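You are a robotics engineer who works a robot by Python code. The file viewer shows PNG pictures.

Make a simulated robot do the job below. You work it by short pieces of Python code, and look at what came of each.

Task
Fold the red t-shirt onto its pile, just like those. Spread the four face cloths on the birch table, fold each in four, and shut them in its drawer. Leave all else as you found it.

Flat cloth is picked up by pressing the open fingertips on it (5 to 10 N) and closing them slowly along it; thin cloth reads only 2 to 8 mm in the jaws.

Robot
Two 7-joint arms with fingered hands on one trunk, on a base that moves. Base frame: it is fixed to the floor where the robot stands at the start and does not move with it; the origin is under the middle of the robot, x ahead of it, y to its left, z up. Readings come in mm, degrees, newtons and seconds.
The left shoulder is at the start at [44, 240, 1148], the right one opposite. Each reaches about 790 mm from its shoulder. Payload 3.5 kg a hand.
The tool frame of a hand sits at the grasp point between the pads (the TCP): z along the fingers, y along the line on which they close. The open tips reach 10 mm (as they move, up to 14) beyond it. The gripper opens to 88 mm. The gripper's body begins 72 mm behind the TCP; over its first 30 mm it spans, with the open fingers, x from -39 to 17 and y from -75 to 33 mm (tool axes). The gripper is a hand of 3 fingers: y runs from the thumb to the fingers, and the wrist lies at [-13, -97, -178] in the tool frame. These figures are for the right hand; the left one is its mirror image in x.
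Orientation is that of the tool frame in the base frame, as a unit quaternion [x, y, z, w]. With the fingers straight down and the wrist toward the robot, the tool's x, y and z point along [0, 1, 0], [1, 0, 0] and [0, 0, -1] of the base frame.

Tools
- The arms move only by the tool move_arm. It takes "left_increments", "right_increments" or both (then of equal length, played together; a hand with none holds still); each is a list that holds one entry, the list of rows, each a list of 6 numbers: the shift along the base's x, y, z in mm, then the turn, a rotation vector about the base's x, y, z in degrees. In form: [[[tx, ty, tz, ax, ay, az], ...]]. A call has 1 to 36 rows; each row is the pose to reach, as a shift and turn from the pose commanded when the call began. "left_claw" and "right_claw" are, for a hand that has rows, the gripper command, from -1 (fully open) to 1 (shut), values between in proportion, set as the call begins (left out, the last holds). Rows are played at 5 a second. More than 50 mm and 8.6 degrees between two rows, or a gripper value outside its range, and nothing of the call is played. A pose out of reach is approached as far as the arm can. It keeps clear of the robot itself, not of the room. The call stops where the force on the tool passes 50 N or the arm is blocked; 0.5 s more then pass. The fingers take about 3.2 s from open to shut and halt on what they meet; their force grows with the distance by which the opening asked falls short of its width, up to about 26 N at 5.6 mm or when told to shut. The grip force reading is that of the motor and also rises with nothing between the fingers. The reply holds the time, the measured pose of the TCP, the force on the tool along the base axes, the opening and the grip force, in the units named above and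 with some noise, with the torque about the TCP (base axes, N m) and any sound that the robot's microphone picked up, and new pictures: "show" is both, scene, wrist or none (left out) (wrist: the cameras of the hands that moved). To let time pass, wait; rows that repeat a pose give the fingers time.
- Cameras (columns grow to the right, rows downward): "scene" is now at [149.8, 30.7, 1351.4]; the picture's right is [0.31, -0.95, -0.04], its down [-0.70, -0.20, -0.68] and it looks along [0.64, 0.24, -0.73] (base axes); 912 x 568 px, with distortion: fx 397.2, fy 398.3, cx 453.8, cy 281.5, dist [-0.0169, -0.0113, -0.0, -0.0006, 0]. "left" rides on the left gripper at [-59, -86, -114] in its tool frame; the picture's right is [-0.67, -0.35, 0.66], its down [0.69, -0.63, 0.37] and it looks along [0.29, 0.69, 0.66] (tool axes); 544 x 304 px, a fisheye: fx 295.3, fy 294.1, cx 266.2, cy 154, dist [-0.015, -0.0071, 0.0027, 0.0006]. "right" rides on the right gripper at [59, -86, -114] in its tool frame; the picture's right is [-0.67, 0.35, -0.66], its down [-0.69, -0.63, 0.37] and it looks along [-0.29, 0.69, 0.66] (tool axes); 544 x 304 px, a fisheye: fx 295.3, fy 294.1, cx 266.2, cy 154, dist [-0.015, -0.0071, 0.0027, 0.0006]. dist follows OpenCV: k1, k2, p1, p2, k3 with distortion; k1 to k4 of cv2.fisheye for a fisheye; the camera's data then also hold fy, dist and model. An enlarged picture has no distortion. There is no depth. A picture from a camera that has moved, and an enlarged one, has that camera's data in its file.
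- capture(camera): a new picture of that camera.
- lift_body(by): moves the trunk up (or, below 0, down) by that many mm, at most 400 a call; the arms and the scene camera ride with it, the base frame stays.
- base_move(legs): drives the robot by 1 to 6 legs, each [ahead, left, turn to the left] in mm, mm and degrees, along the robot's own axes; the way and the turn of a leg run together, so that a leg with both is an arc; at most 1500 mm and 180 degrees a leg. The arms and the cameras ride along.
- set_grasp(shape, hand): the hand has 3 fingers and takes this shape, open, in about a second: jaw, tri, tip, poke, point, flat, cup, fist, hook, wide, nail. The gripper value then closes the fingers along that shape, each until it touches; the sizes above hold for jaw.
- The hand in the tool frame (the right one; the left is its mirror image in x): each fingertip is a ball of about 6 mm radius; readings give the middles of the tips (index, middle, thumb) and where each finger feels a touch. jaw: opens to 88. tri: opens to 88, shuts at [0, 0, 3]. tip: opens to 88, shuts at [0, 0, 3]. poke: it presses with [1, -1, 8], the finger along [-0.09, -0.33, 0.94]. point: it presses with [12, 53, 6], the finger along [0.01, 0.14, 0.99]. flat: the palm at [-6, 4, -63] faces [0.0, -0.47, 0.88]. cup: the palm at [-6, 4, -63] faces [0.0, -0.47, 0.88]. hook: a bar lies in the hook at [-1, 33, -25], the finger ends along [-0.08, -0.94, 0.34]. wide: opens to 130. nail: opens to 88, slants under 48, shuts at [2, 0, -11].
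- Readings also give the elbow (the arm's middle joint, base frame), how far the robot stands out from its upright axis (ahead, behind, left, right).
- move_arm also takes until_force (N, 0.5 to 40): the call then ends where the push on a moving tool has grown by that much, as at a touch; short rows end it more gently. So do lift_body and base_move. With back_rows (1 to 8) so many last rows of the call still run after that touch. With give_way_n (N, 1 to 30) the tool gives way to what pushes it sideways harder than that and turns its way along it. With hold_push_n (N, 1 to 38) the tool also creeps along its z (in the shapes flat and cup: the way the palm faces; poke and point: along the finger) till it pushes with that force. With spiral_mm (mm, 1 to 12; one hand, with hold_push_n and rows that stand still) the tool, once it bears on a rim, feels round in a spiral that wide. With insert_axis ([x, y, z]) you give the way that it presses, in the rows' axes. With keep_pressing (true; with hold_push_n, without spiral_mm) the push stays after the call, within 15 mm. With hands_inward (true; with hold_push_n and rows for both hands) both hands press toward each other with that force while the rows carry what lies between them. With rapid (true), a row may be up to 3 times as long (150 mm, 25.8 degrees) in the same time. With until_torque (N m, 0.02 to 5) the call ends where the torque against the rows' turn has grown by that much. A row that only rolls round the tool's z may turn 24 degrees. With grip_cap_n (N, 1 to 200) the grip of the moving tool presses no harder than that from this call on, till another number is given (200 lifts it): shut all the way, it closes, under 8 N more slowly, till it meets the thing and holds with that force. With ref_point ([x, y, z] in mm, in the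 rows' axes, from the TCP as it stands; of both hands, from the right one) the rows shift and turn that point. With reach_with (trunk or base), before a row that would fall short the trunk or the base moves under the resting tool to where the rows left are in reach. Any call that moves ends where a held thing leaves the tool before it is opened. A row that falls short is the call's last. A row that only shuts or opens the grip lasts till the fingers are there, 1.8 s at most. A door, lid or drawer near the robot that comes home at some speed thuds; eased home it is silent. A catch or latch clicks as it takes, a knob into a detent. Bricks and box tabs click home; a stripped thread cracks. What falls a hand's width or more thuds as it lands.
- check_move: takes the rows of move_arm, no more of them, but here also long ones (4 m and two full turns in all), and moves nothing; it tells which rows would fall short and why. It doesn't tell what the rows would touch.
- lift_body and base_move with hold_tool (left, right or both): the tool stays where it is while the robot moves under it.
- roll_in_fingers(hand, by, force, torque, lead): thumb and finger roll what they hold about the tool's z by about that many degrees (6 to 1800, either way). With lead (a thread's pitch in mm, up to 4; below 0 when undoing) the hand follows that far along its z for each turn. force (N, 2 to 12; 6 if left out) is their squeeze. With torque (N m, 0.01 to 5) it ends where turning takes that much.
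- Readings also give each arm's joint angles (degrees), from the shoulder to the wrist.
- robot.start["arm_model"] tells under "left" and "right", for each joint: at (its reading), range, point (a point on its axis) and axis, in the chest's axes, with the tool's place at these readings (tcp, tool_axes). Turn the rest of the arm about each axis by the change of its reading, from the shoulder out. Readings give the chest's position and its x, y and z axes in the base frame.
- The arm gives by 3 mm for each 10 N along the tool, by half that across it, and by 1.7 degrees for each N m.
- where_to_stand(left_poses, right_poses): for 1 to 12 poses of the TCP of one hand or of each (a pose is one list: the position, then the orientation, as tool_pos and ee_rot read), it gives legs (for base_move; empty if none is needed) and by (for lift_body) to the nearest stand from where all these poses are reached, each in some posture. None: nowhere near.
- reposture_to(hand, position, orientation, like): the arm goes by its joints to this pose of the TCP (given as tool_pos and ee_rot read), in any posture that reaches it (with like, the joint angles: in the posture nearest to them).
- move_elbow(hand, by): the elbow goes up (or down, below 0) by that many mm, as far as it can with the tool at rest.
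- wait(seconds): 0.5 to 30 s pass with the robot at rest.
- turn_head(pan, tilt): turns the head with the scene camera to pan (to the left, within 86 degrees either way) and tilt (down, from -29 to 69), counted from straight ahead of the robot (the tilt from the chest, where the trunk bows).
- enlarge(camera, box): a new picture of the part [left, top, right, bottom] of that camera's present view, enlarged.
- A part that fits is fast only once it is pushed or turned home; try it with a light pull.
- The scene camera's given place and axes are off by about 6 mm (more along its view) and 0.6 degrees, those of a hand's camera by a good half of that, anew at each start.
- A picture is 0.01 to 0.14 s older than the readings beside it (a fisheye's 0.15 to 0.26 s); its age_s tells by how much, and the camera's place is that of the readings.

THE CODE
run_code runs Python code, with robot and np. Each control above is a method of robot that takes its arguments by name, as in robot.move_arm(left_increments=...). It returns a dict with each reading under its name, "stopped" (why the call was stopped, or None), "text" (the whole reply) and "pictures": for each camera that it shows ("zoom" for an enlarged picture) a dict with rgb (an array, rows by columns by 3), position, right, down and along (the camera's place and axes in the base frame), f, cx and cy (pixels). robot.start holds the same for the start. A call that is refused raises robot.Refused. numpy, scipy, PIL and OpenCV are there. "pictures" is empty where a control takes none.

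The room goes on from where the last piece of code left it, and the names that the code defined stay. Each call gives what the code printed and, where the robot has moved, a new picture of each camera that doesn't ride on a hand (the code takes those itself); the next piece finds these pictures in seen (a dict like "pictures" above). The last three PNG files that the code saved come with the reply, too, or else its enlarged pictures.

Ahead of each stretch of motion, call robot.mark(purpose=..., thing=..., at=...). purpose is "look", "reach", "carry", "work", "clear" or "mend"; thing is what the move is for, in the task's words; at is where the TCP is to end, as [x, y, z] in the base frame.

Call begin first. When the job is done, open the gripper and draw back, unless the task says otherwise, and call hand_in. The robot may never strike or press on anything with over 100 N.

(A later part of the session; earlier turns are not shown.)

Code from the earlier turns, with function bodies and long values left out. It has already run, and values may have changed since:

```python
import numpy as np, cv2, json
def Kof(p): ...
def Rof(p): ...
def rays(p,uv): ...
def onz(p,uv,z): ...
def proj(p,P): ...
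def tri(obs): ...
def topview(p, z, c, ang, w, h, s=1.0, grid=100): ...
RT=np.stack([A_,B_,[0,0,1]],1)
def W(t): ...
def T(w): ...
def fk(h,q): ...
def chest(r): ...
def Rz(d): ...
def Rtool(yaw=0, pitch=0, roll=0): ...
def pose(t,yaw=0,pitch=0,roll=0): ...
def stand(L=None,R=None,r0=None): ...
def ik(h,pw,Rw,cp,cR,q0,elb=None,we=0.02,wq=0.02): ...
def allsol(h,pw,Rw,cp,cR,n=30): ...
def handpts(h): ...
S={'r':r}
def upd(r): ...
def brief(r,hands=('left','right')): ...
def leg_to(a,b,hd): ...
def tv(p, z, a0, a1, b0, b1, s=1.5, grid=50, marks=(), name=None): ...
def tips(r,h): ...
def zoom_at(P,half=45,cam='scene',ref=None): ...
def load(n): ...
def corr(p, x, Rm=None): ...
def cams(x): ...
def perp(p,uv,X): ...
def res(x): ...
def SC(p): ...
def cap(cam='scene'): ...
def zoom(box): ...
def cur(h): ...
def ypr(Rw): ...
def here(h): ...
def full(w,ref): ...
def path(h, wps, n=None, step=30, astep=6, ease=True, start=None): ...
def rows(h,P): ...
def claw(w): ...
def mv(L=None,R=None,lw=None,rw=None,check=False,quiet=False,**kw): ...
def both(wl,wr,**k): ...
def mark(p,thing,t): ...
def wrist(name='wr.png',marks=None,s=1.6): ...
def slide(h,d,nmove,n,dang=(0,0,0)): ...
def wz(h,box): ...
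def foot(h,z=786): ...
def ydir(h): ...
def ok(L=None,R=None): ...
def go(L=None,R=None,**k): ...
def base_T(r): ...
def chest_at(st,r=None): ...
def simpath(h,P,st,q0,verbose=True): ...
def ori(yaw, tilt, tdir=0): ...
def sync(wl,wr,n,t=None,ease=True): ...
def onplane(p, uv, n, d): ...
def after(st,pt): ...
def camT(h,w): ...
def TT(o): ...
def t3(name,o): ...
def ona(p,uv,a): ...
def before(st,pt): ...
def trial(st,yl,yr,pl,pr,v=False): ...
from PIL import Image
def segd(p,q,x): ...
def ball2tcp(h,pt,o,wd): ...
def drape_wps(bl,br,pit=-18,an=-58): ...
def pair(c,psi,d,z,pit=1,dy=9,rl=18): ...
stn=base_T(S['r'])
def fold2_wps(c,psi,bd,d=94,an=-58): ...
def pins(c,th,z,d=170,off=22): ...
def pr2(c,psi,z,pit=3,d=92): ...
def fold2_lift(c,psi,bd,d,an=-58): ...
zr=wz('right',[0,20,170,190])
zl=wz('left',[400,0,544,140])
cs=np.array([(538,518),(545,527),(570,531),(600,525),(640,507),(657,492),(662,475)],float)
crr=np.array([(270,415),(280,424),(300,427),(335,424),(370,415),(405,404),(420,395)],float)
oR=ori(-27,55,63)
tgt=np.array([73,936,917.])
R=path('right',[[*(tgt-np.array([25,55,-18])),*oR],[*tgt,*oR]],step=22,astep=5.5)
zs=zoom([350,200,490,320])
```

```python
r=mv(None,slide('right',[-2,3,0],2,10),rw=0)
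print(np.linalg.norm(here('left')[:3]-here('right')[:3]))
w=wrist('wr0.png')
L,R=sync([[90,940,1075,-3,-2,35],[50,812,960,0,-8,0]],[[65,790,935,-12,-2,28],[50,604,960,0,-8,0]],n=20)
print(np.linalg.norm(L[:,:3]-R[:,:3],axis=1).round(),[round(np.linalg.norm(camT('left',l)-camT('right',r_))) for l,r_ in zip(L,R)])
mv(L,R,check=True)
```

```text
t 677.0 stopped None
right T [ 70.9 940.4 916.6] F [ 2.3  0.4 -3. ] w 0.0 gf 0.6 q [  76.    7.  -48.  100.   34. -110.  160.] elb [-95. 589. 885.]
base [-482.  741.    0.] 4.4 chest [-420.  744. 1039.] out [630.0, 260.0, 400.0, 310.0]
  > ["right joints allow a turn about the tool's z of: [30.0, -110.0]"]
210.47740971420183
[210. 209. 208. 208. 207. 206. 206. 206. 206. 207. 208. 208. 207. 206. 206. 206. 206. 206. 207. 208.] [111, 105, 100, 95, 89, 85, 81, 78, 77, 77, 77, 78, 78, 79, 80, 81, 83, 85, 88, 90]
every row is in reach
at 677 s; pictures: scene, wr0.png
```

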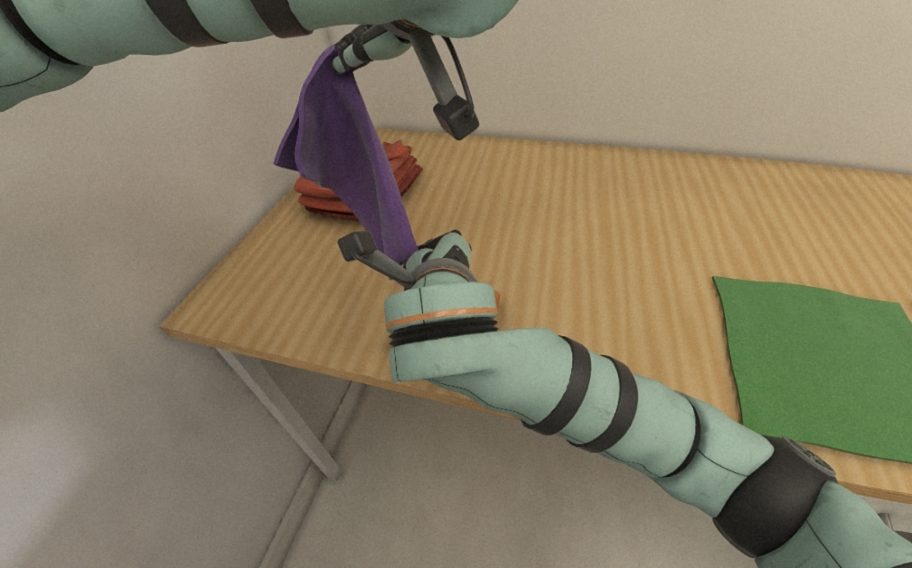

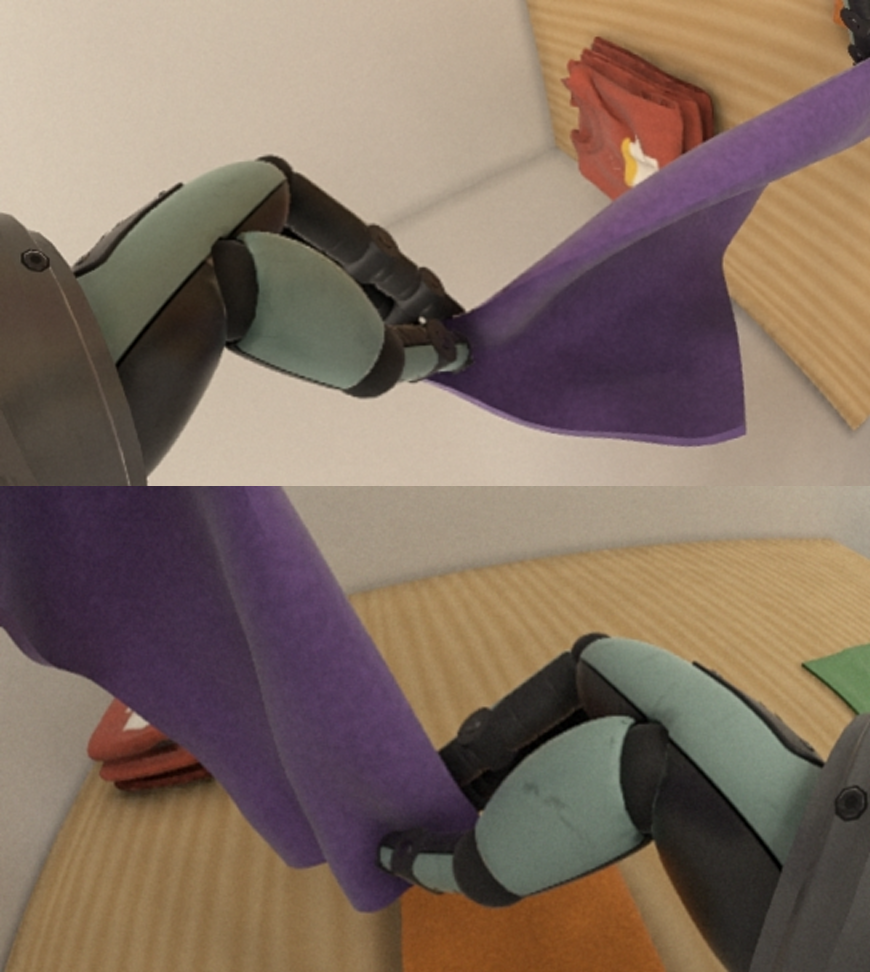

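```python
r=upd(robot.wait(seconds=0.5)); brief(r)
if r['right_grip_force']>15 if 'right_grip_force' in r else True:
    pass
print([k for k in r.keys() if 'right' in k])
```

```text
t 678.4 stopped None
left T [ 104.3  986.1 1119.3] F [-1.4  0.8  0.3] w 0.0 gf 25.9 q [ 130.   54.  -84.   99.  108. -144.   82.] elb [-142. 1098. 1198.]
right T [ 70.9 940.5 916.6] F [ 2.3  0.4 -2.9] w 0.0 gf 25.7 q [  76.    7.  -48.  100.   34. -110.  160.] elb [-95. 589. 885.]
base [-482.  741.    0.] 4.4 chest [-420.  744. 1039.] out [630.0, 260.0, 400.0, 310.0]
['right_tool_pos', 'right_ee_rot', 'right_contact_force', 'right_mean force', 'right_ft_torque', 'right_gripper_width', 'right_finger_force', 'right_shape', 'right_fingertips', 'right_joint angles', 'right_elbow']
at 678 s; pictures: scene
```

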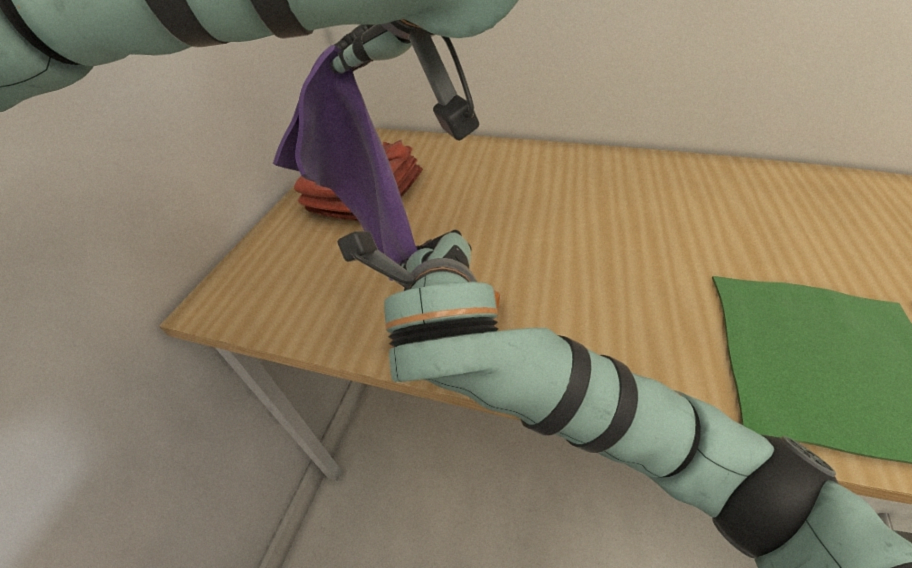

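```python
L,R=sync([[90,940,1090,-3,-2,35],[40,812,955,0,-8,0]],[[65,790,952,-12,-2,28],[40,604,950,0,-8,0]],n=20)
mark('mend','purple face cloth',R[-1])
go(L,R)
upd(robot.turn_head(pan=0,tilt=42))
w=wrist()
p1=cap('scene'); u=proj(p1,W([[35,708,890]]))[0]
zs=zoom([u[0]-170,u[1]-110,u[0]+170,u[1]+110]); Image.fromarray(zs['rgb']).save('zs.png')
```

```text
t 683.6 stopped None
left T [ 40.9 811.  955.5] F [-0.  -1.3 -1.2] w 0.0 gf 26.0 q [ 115.   50.  -73.  108.  111. -104.  113.] elb [-114. 1099. 1133.]
right T [ 40.3 604.  950.3] F [ 1.1  1.1 -1.5] w 0.0 gf 26.2 q [  80.   60.  -34.  122.  122. -140.  125.] elb [ -97.  342. 1015.]
base [-482.  741.    0.] 4.4 chest [-420.  743. 1039.] out [570.0, 260.0, 380.0, 500.0]
  > ["left joints allow a turn about the tool's z of: [120.0, -70.0]", "right joints allow a turn about the tool's z of: [80.0, -110.0]"]
at 685 s; pictures: scene, wr.png, zs.png
```

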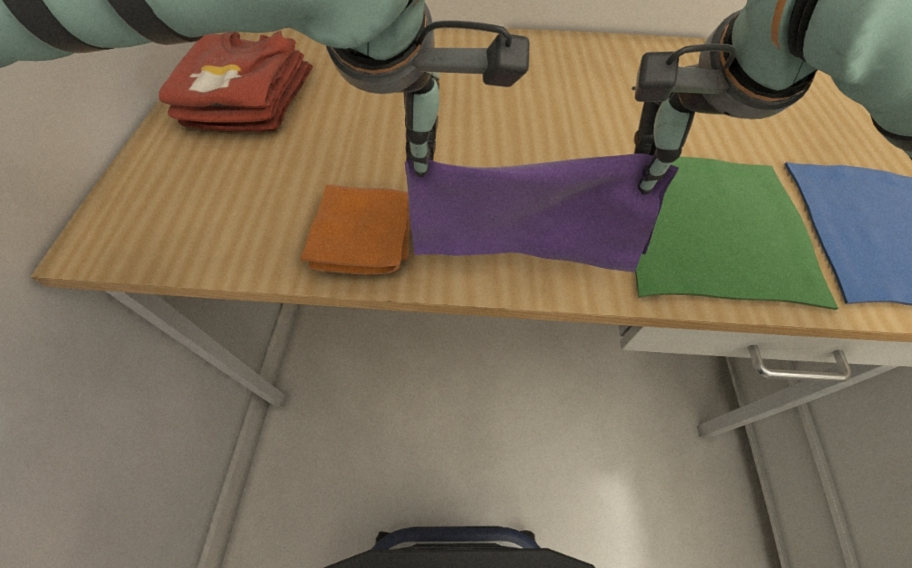

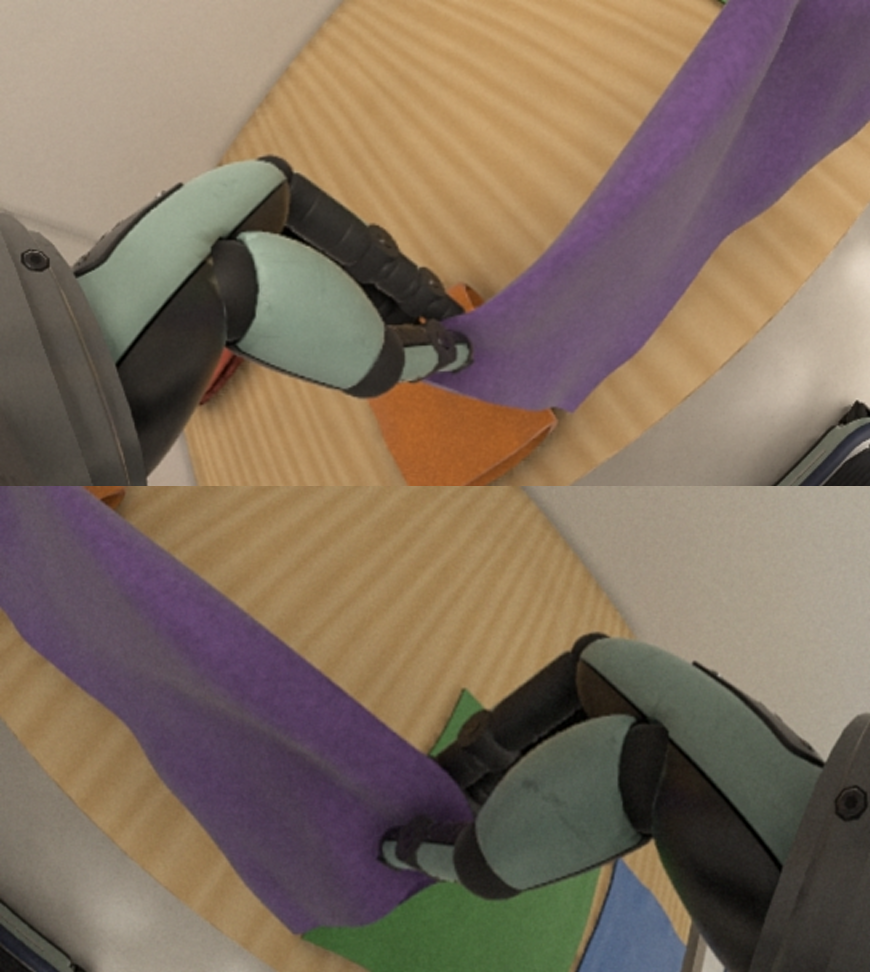

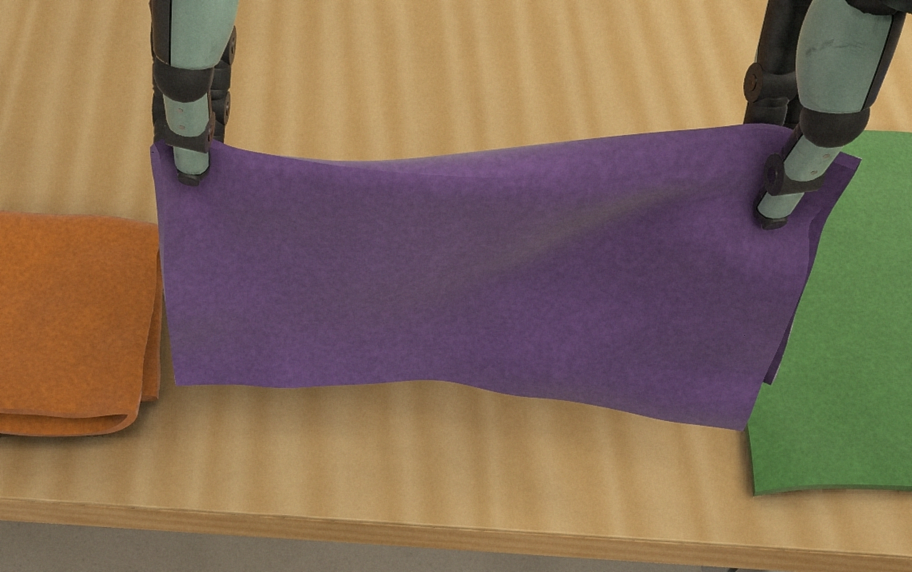

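```python
def slant_wps(bs,cen,th,dl=47,dr=47,d=206,yl=-45,yr=-22):
    n=np.array([np.cos(np.radians(th)),np.sin(np.radians(th))]); u=np.array([-n[1],n[0]])
    fl=np.array(cen)+dl*n+u*d/2; fr=np.array(cen)+dr*n-u*d/2
    m0=np.array([-28.,bs]); m1=(fl+fr)/2; th1=np.degrees(np.arctan2(-(fl-fr)[0],(fl-fr)[1]))
    wl=[];wr=[]
    for s,zz in ((0,826),(0.33,814),(0.66,809),(1,804)):
        t=th1*s**1.4; m=np.array([m0[0]+(m1[0]-m0[0])*(1-(1-s)**1.25),m0[1]+(m1[1]-m0[1])*s**2]); uu=np.array([-np.sin(np.radians(t)),np.cos(np.radians(t))])
        wl.append([*(m+uu*d/2),zz,yl*s**1.4,-20+10*s,12*s]); wr.append([*(m-uu*d/2),zz,yr*s**1.4,-20-2*s,10*s])
    return wl,wr
sl,sr=slant_wps(722,(112,700),-47,47,34)
print(np.round(sl),np.round(sr))
wl=[[-30,822,925,0,-15,0],[-58,825,895,0,-18,0],[-60,825,850,0,-18,0]]+sl
wr=[[-30,616,918,0,-15,0],[-58,619,888,0,-18,0],[-60,619,845,0,-18,0]]+sr
L,R=sync(wl,wr,n=22)
print(np.linalg.norm(L[:,:3]-R[:,:3],axis=1).round(),[round(np.linalg.norm(camT('left',l)-camT('right',r_))) for l,r_ in zip(L,R)])
mv(L,R,check=True)
for h,P in (('left',L),('right',R)):
    o=simpath(h,P,stn,S['r'][h+'_joint angles'],verbose=False); print(h,o[-1][0].round(),o[-1][3].round())
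```

```text
[[-28. 825. 826.  -0. -20.   0.]
 [ 57. 818. 814. -10. -17.   4.]
 [145. 790. 809. -25. -13.   8.]
 [219. 736. 804. -45. -10.  12.]] [[-28. 619. 826.  -0. -20.   0.]
 [ 19. 615. 814.  -5. -21.   3.]
 [ 47. 609. 809. -12. -21.   7.]
 [ 60. 605. 804. -22. -22.  10.]]
[207. 206. 206. 206. 206. 206. 206. 206. 206. 206. 206. 206. 206. 206. 206. 206. 206. 206. 206. 205. 206. 206.] [88, 88, 88, 88, 88, 88, 88, 88, 88, 88, 88, 90, 92, 93, 95, 97, 99, 101, 102, 104, 105, 107]
every row is in reach
left [101.  11. -66.  36.  91. -71.  12.] [ -81.  927. 1009.]
right [  59.   50.  -32.  112.  100. -127.  131.] [-126.  347.  904.]
at 685 s; pictures: scene
```

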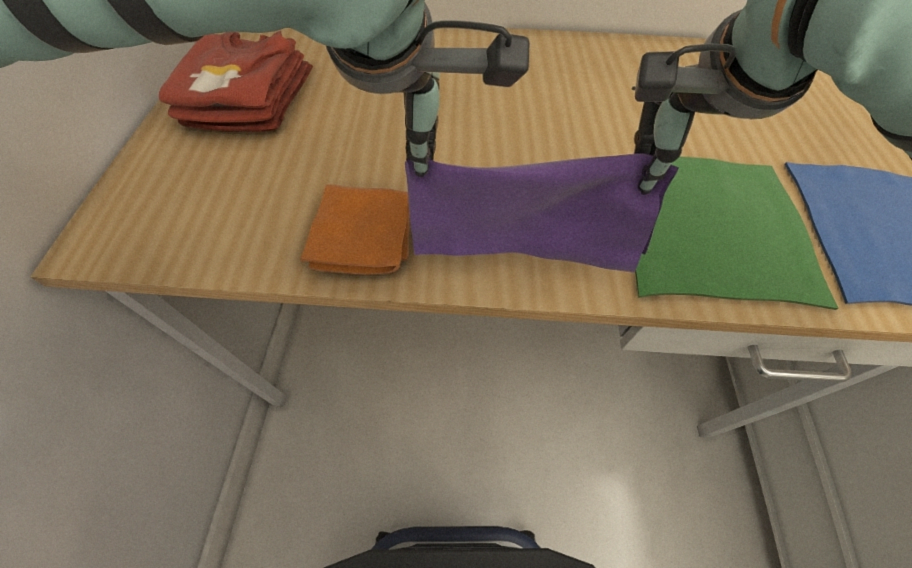

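```python
mark('work','purple face cloth',R[-1])
go(L,R)
w=wrist()
zs=zoom([440,130,700,340]); Image.fromarray(zs['rgb']).save('zs.png')
```

```text
t 690.3 stopped None
left T [218.5 735.5 803.6] F [-0.9 -0.3 -1.1] w 0.0 gf 25.7 q [100.  12. -65.  38.  89. -72.  14.] elb [ -83.  930. 1008.]
right T [ 59.9 605.1 803.3] F [ 0.4  1.4 -2.1] w 0.0 gf 25.9 q [  58.   50.  -31.  113.  100. -128.  131.] elb [-131.  348.  904.]
base [-482.  741.    0.] 4.4 chest [-420.  743. 1039.] out [730.0, 260.0, 310.0, 490.0]
  > ["left joints allow a turn about the tool's z of: [10.0, -60.0]", "right joints allow a turn about the tool's z of: [80.0, -140.0]"]
at 690 s; pictures: scene, wr.png, zs.png
```

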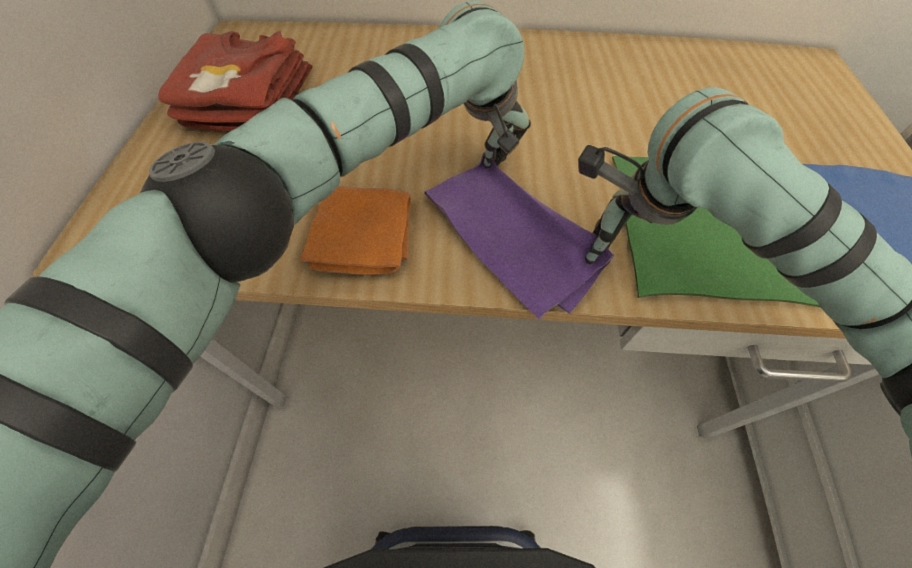

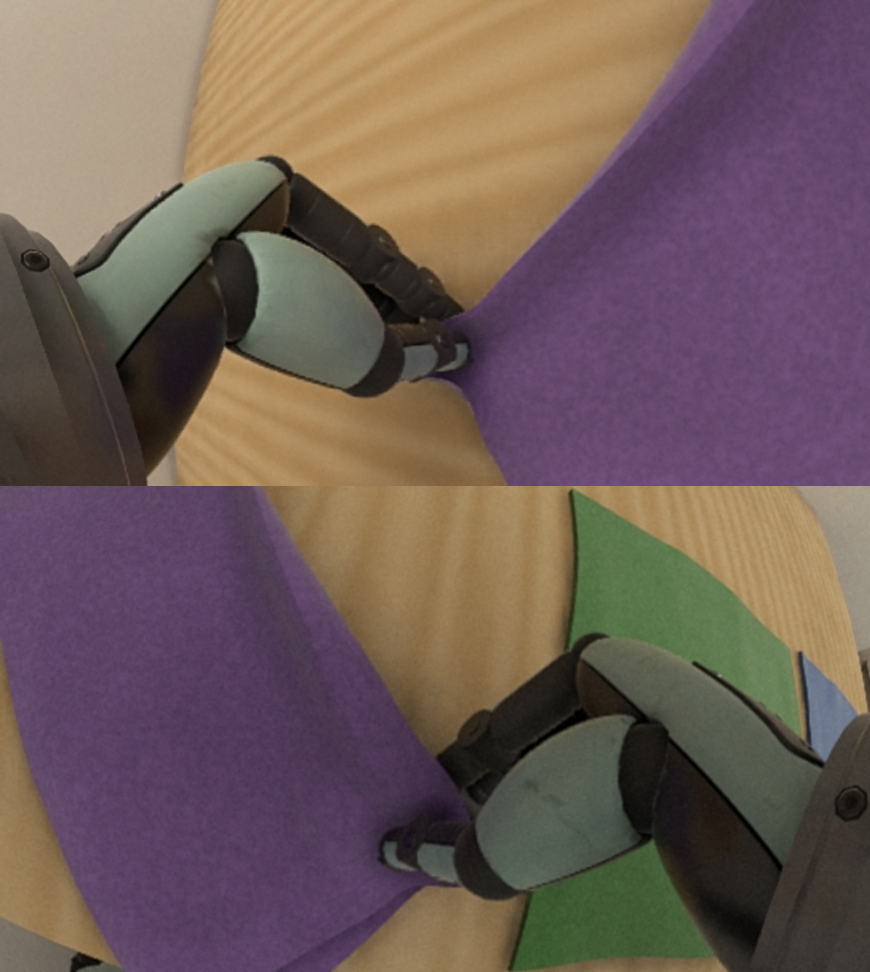

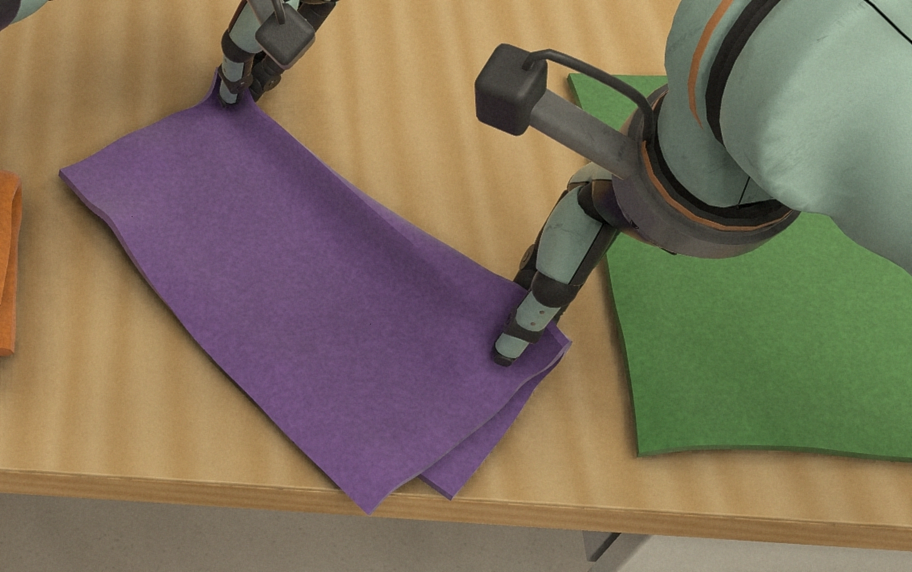

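```python
mark('mend','purple face cloth',[62,603,830])
mv(None,slide('right',[5,-4,8],5,6),rw=44)
go(None,path('right',[[66,602,838,-32,-12,8]],n=4))
w=wrist()
zs=zoom([500,200,660,330]); Image.fromarray(zs['rgb']).save('zs.png')
Image.fromarray(np.hstack([tv(zs,790,-40,160,550,750,s=3.5,grid=20),tv(w['right'],790,-40,160,550,750,s=3.5,grid=20)])).save('c1.png')
```

```text
t 691.7 stopped None
right T [ 64.7 600.8 811.7] F [ 1.1  0.5 -2.8] w 44.8 gf 0.1 q [  59.   51.  -30.  112.  101. -128.  131.] elb [-128.  346.  910.]
base [-482.  741.    0.] 4.4 chest [-420.  742. 1039.] out [730.0, 260.0, 310.0, 500.0]
  > ["right joints allow a turn about the tool's z of: [80.0, -140.0]"]
t 693.2 stopped None
right T [ 66.4 601.4 838.2] F [ 1.   0.6 -3.7] w 44.8 gf 0.0 q [  68.   54.  -40.  118.  103. -137.  153.] elb [-110.  348.  947.]
base [-482.  741.    0.] 4.4 chest [-420.  743. 1039.] out [730.0, 260.0, 310.0, 490.0]
  > ["right joints allow a turn about the tool's z of: [20.0, -160.0]"]
at 693 s; pictures: scene, wr.png, zs.png, c1.png
```

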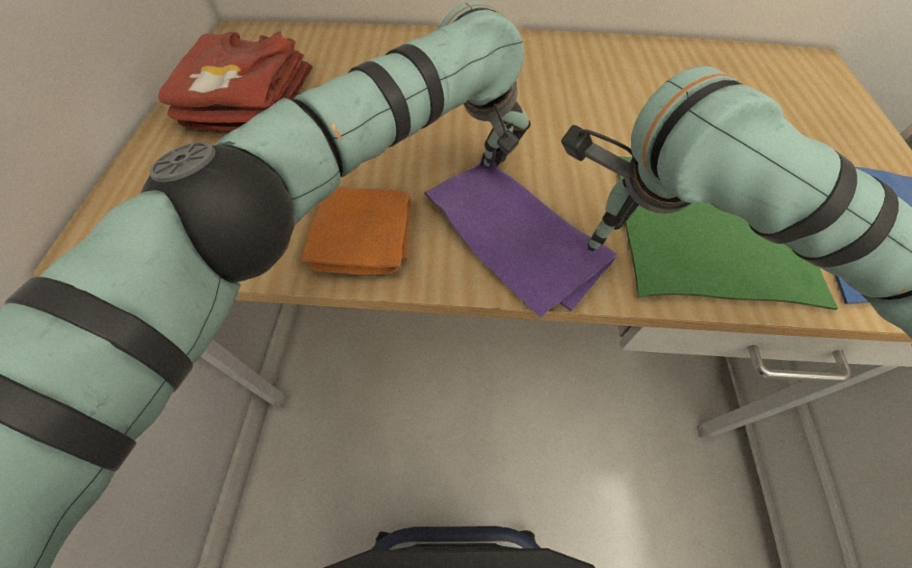

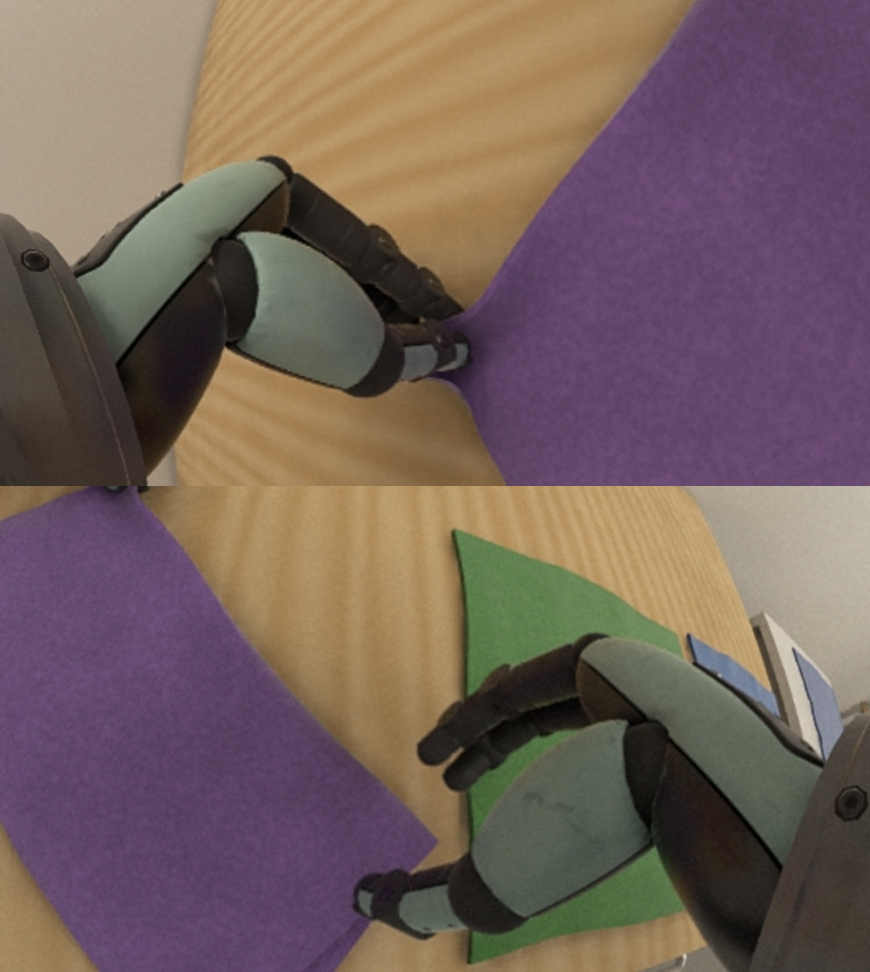

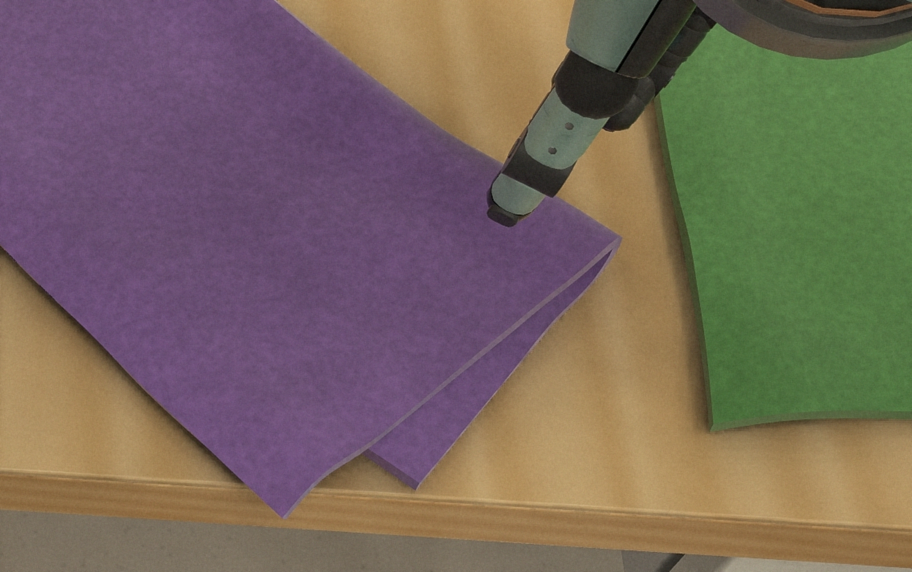

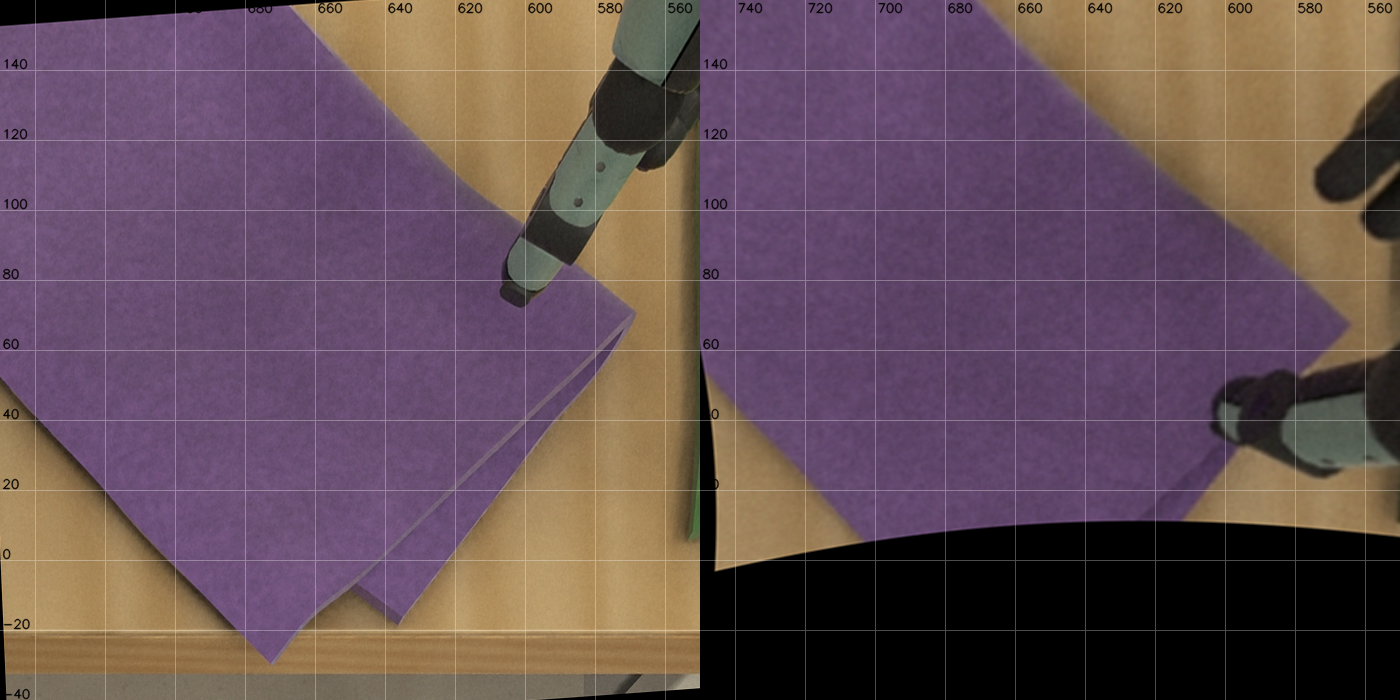

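```python
op=[45,1,0]
mark('mend','purple face cloth',[7,685,794])
R=path('right',[[20,665,850,25,-2,2],[7,685,825,*op],[7,685,800,*op]],step=25,astep=6)
print([round(np.linalg.norm(camT('left',here('left'))-camT('right',r_))) for r_ in R][::3])
go(None,R,rw=32)
print(foot('right').round())
mv(None,slide('right',[0,0,0],1,4),hold_push_n=6)
w=wrist()
zs=zoom([470,210,630,340]); Image.fromarray(zs['rgb']).save('zs.png')
```

```text
[114, 134, 164, 194, 217, 220]
t 697.0 stopped None
right T [  6.5 686.3 800. ] F [0.9 0.9 0.5] w 31.1 gf 0.0 q [  46.   35.  -24.  127.   78. -111.   55.] elb [-168.  394.  821.]
base [-482.  741.    0.] 4.4 chest [-420.  743. 1039.] out [730.0, 260.0, 310.0, 440.0]
  > ["right joints allow a turn about the tool's z of: [50.0, -120.0]"]
[[ 19. 706. 786.]
 [ 29. 696. 786.]
 [ -9. 671. 786.]]
t 698.0 stopped None
right T [  6.9 686.  794. ] F [ 1.8 -0.   3.3] w 31.3 gf 0.1 q [  45.   34.  -24.  127.   77. -110.   54.] elb [-172.  393.  818.]
base [-482.  741.    0.] 4.4 chest [-420.  743. 1039.] out [730.0, 260.0, 310.0, 440.0]
  > ["right joints allow a turn about the tool's z of: [50.0, -120.0]"]
at 698 s; pictures: scene, wr.png, zs.png
```

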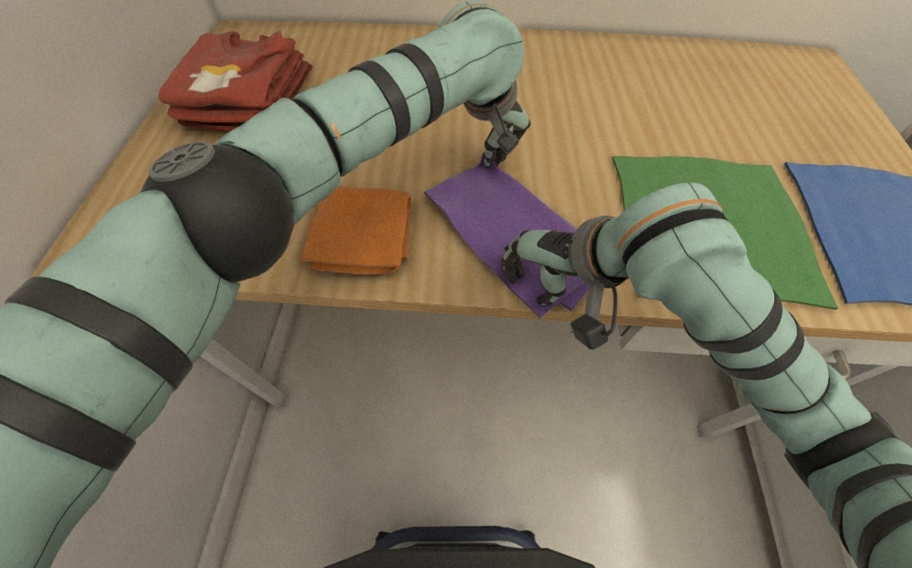

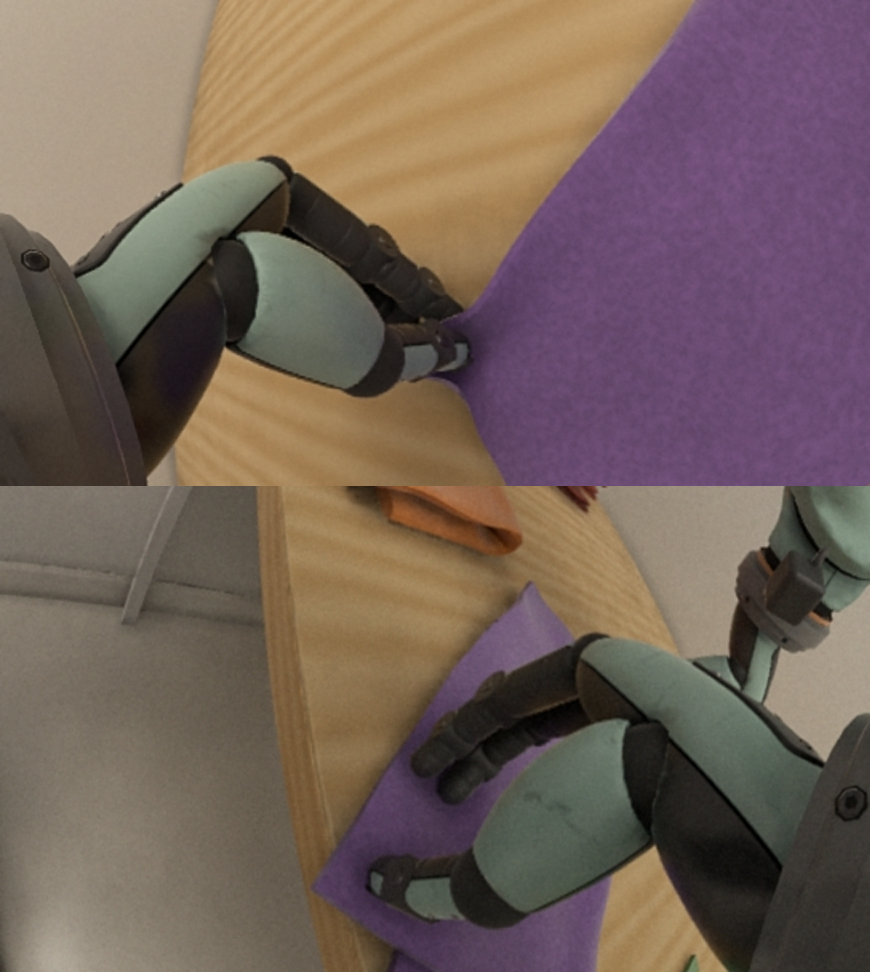

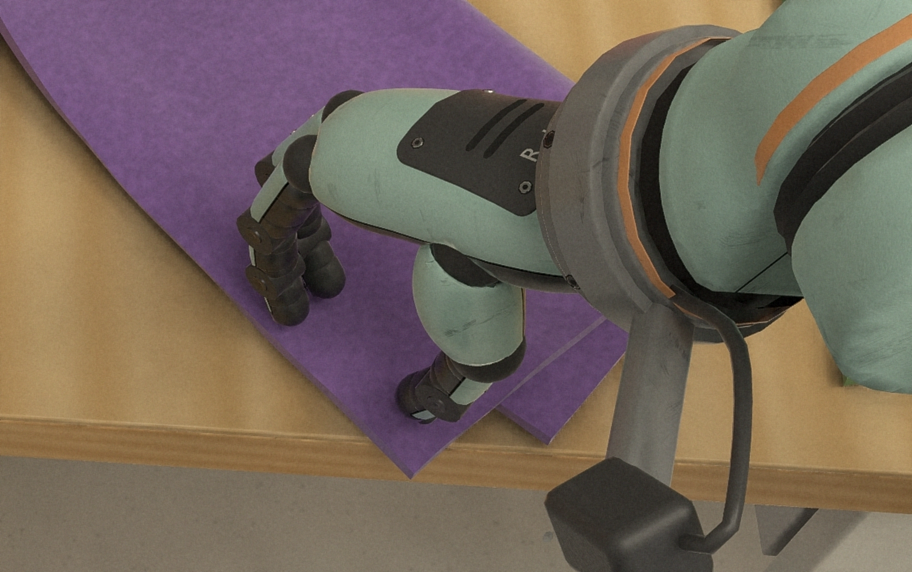

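```python
r=mv(None,slide('right',[0,0,0],1,8),rw=0,hold_push_n=6)
go(None,path('right',[[12,680,825,47,1,0],[38,648,858,52,1,-8]],n=7))
w=wrist()
zs=zoom([470,180,640,340]); Image.fromarray(zs['rgb']).save('zs.png')
```

```text
t 701.7 stopped None
right T [  6.7 685.6 793.8] F [ 1.6 -0.4  5.1] w 0.0 gf 26.2 q [  45.   34.  -24.  127.   77. -110.   54.] elb [-172.  393.  818.]
base [-482.  741.    0.] 4.4 chest [-420.  743. 1039.] out [730.0, 260.0, 310.0, 440.0]
  > ["right joints allow a turn about the tool's z of: [50.0, -120.0]"]
t 703.4 stopped None
right T [ 38.1 648.4 856. ] F [ 0.2  0.9 -1.8] w 0.0 gf 25.8 q [  53.   42.  -18.  125.   90. -114.   47.] elb [-140.  371.  865.]
base [-482.  741.    0.] 4.4 chest [-419.  743. 1038.] out [730.0, 260.0, 310.0, 470.0]
  > ["right joints allow a turn about the tool's z of: [50.0, -110.0]"]
at 703 s; pictures: scene, wr.png, zs.png
```

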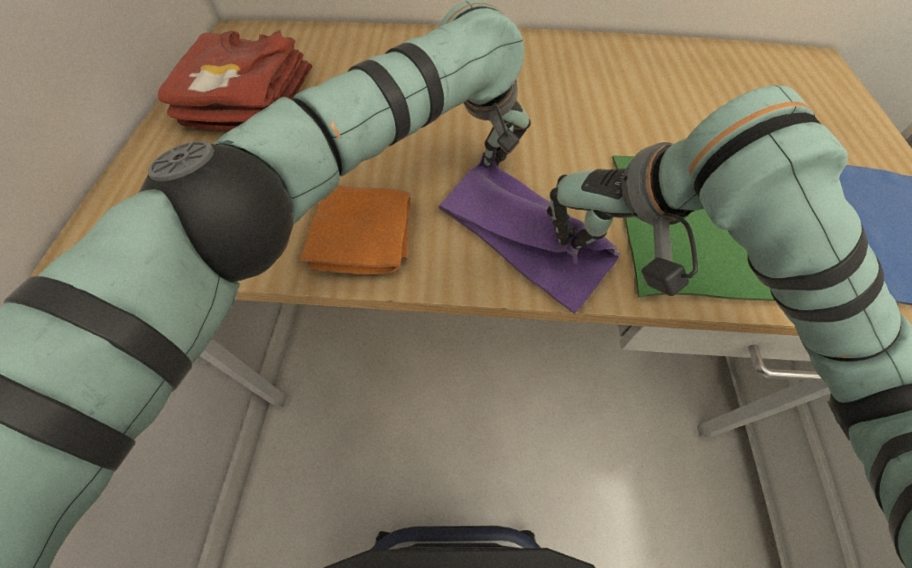

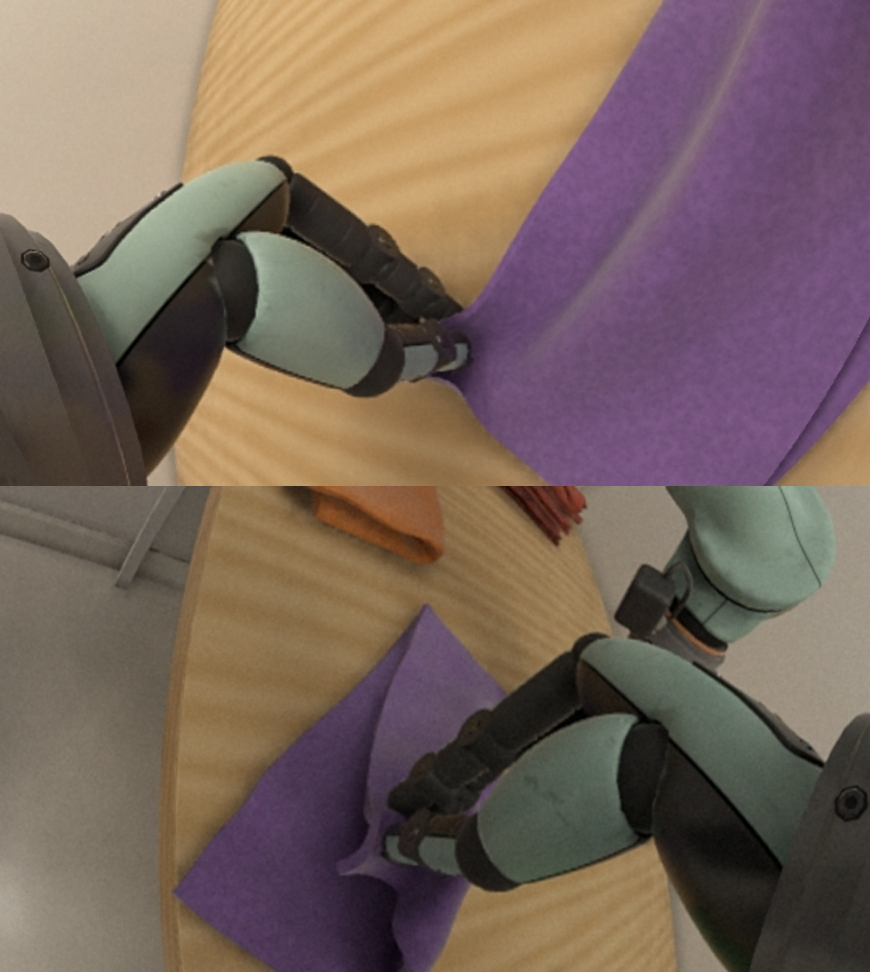

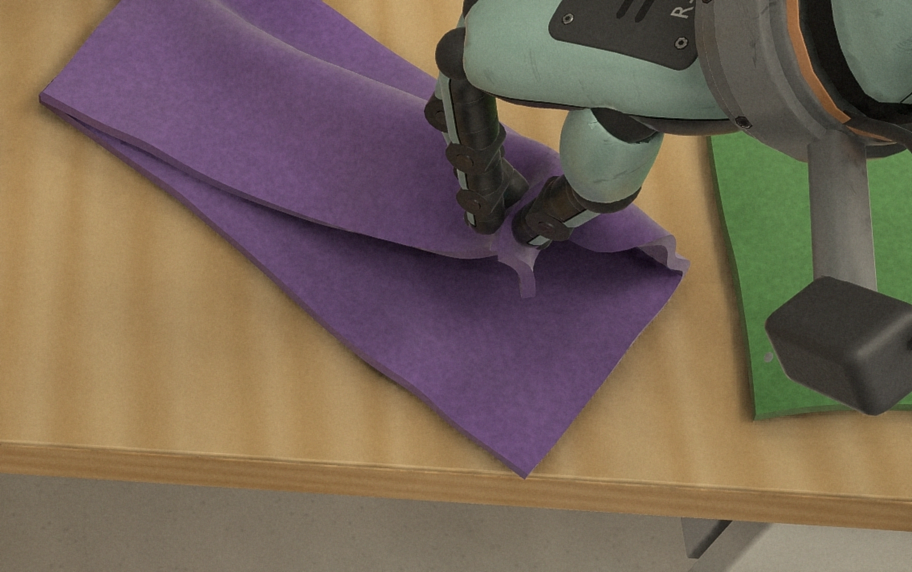

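```python
e=T(onz(zs,[(527,473),(380,365),(200,212),(42,97),(683,275)],784)); print(e.round())
u=(e[2]-e[0])[:2]; u/=np.linalg.norm(u); n=np.array([u[1],-u[0]]); yw=np.degrees(np.arctan2(u[1],u[0])); print(yw)
tg=e[0,:2]+35*u+11*n; print(tg)
go(None,path('right',[[*(tg+14*n-4*u),835,yw,1,-5],[*(tg+2*n),812,yw,1,0],[*tg,802,yw,1,0]],n=7))
zs=zoom([430,150,650,340]); Image.fromarray(zs['rgb']).save('zs.png')
```

```text
[[-17. 630. 784.]
 [ 22. 678. 784.]
 [ 86. 744. 784.]
 [139. 808. 784.]
 [ 69. 566. 784.]]
47.93234583270965
[ 14.68405095 648.48781628]
t 705.0 stopped None
right T [ 14.  648.3 801.9] F [0.8 0.9 0.1] w 0.0 gf 26.1 q [  42.   38.  -17.  127.   83. -109.   46.] elb [-184.  368.  824.]
base [-482.  741.    0.] 4.4 chest [-420.  743. 1039.] out [730.0, 260.0, 310.0, 470.0]
  > ["right joints allow a turn about the tool's z of: [50.0, -130.0]"]
at 705 s; pictures: scene, zs.png
```

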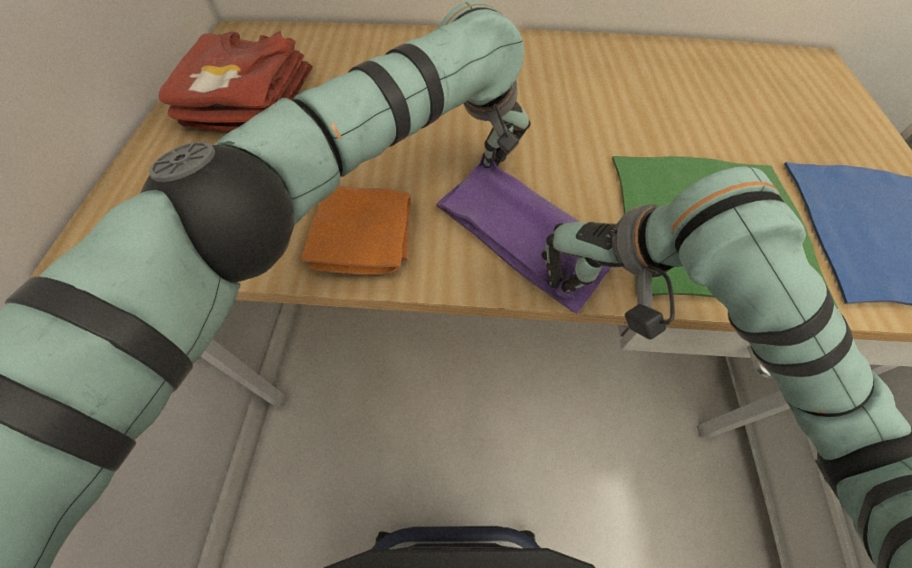

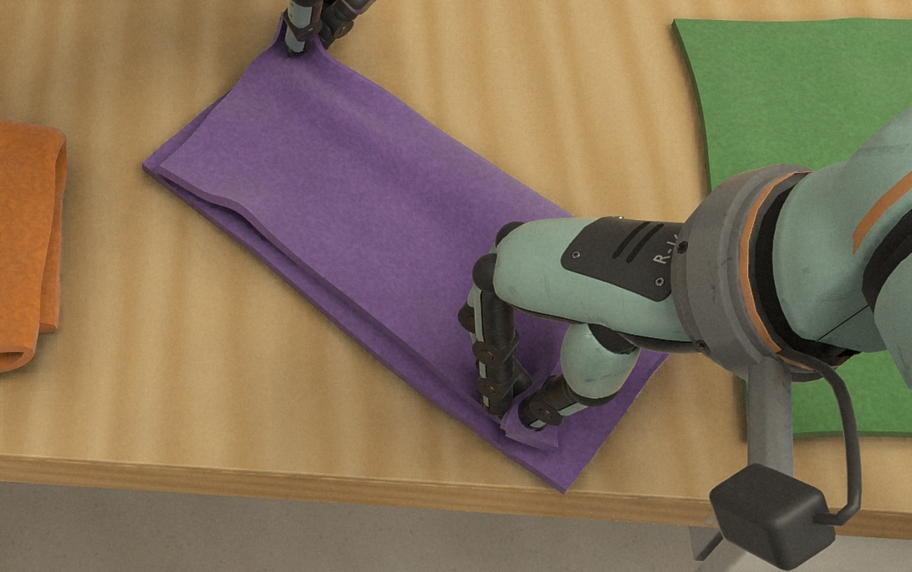

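```python
go(None,path('right',[[*(tg-7*n-5*u),799,yw,1,0]],n=2))
mark('clear','purple face cloth',[40,650,850])
mv(slide('left',[3,-3,5],5,6),slide('right',[0,0,0.5],5,6),lw=40,rw=36)
c2=(105,693); psi=46
l0=here('left'); r0=here('right')
am,bm=pair((110,690),2,170,860,rl=12); a_,b_=pair(c2,psi,118,858)
L,R=sync([[l0[0]+4,l0[1]-3,838,*l0[3:]],am,a_],[[r0[0]+3,r0[1]-3,830,*r0[3:]],bm,b_],n=17)
print([round(np.linalg.norm(camT('left',l)-camT('right',r_))) for l,r_ in zip(L,R)])
for h,P in (('left',L),('right',R)):
    o=simpath(h,P,stn,S['r'][h+'_joint angles'],verbose=False); print(h,o[-1][0].round(),o[-1][3].round())
mv(L,R,check=True)
```

```text
t 706.1 stopped None
right T [  6.8 649.7 799.4] F [2.4 0.1 0.4] w 0.0 gf 26.0 q [  41.   38.  -18.  128.   82. -108.   46.] elb [-189.  367.  821.]
base [-482.  741.    0.] 4.4 chest [-420.  743. 1039.] out [730.0, 260.0, 310.0, 470.0]
  > ["right joints allow a turn about the tool's z of: [50.0, -280.0]"]
t 707.7 stopped None
left T [221.6 732.4 808.7] F [-1.   0.1 -0.5] w 41.0 gf 0.0 q [102.  10. -64.  34.  90. -72.  12.] elb [ -84.  921. 1012.]
right T [  6.7 649.8 799.3] F [ 1.3 -0.3 -0.2] w 36.9 gf 0.1 q [  41.   38.  -18.  128.   83. -108.   46.] elb [-189.  367.  821.]
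base [-482.  741.    0.] 4.4 chest [-420.  743. 1039.] out [740.0, 260.0, 310.0, 470.0]
  > ["left joints allow a turn about the tool's z of: [10.0, -60.0]", "right joints allow a turn about the tool's z of: [50.0, -280.0]"]
[236, 235, 227, 211, 187, 162, 142, 133, 130, 127, 124, 121, 118, 115, 111, 107, 104]
left [  73.   10.  -43.  103.   81. -162.  170.] [-123.  967.  878.]
right [  66.   32.  -10.   79.  106. -111.   24.] [-91. 431. 891.]
every row is in reach
at 708 s; pictures: scene
```

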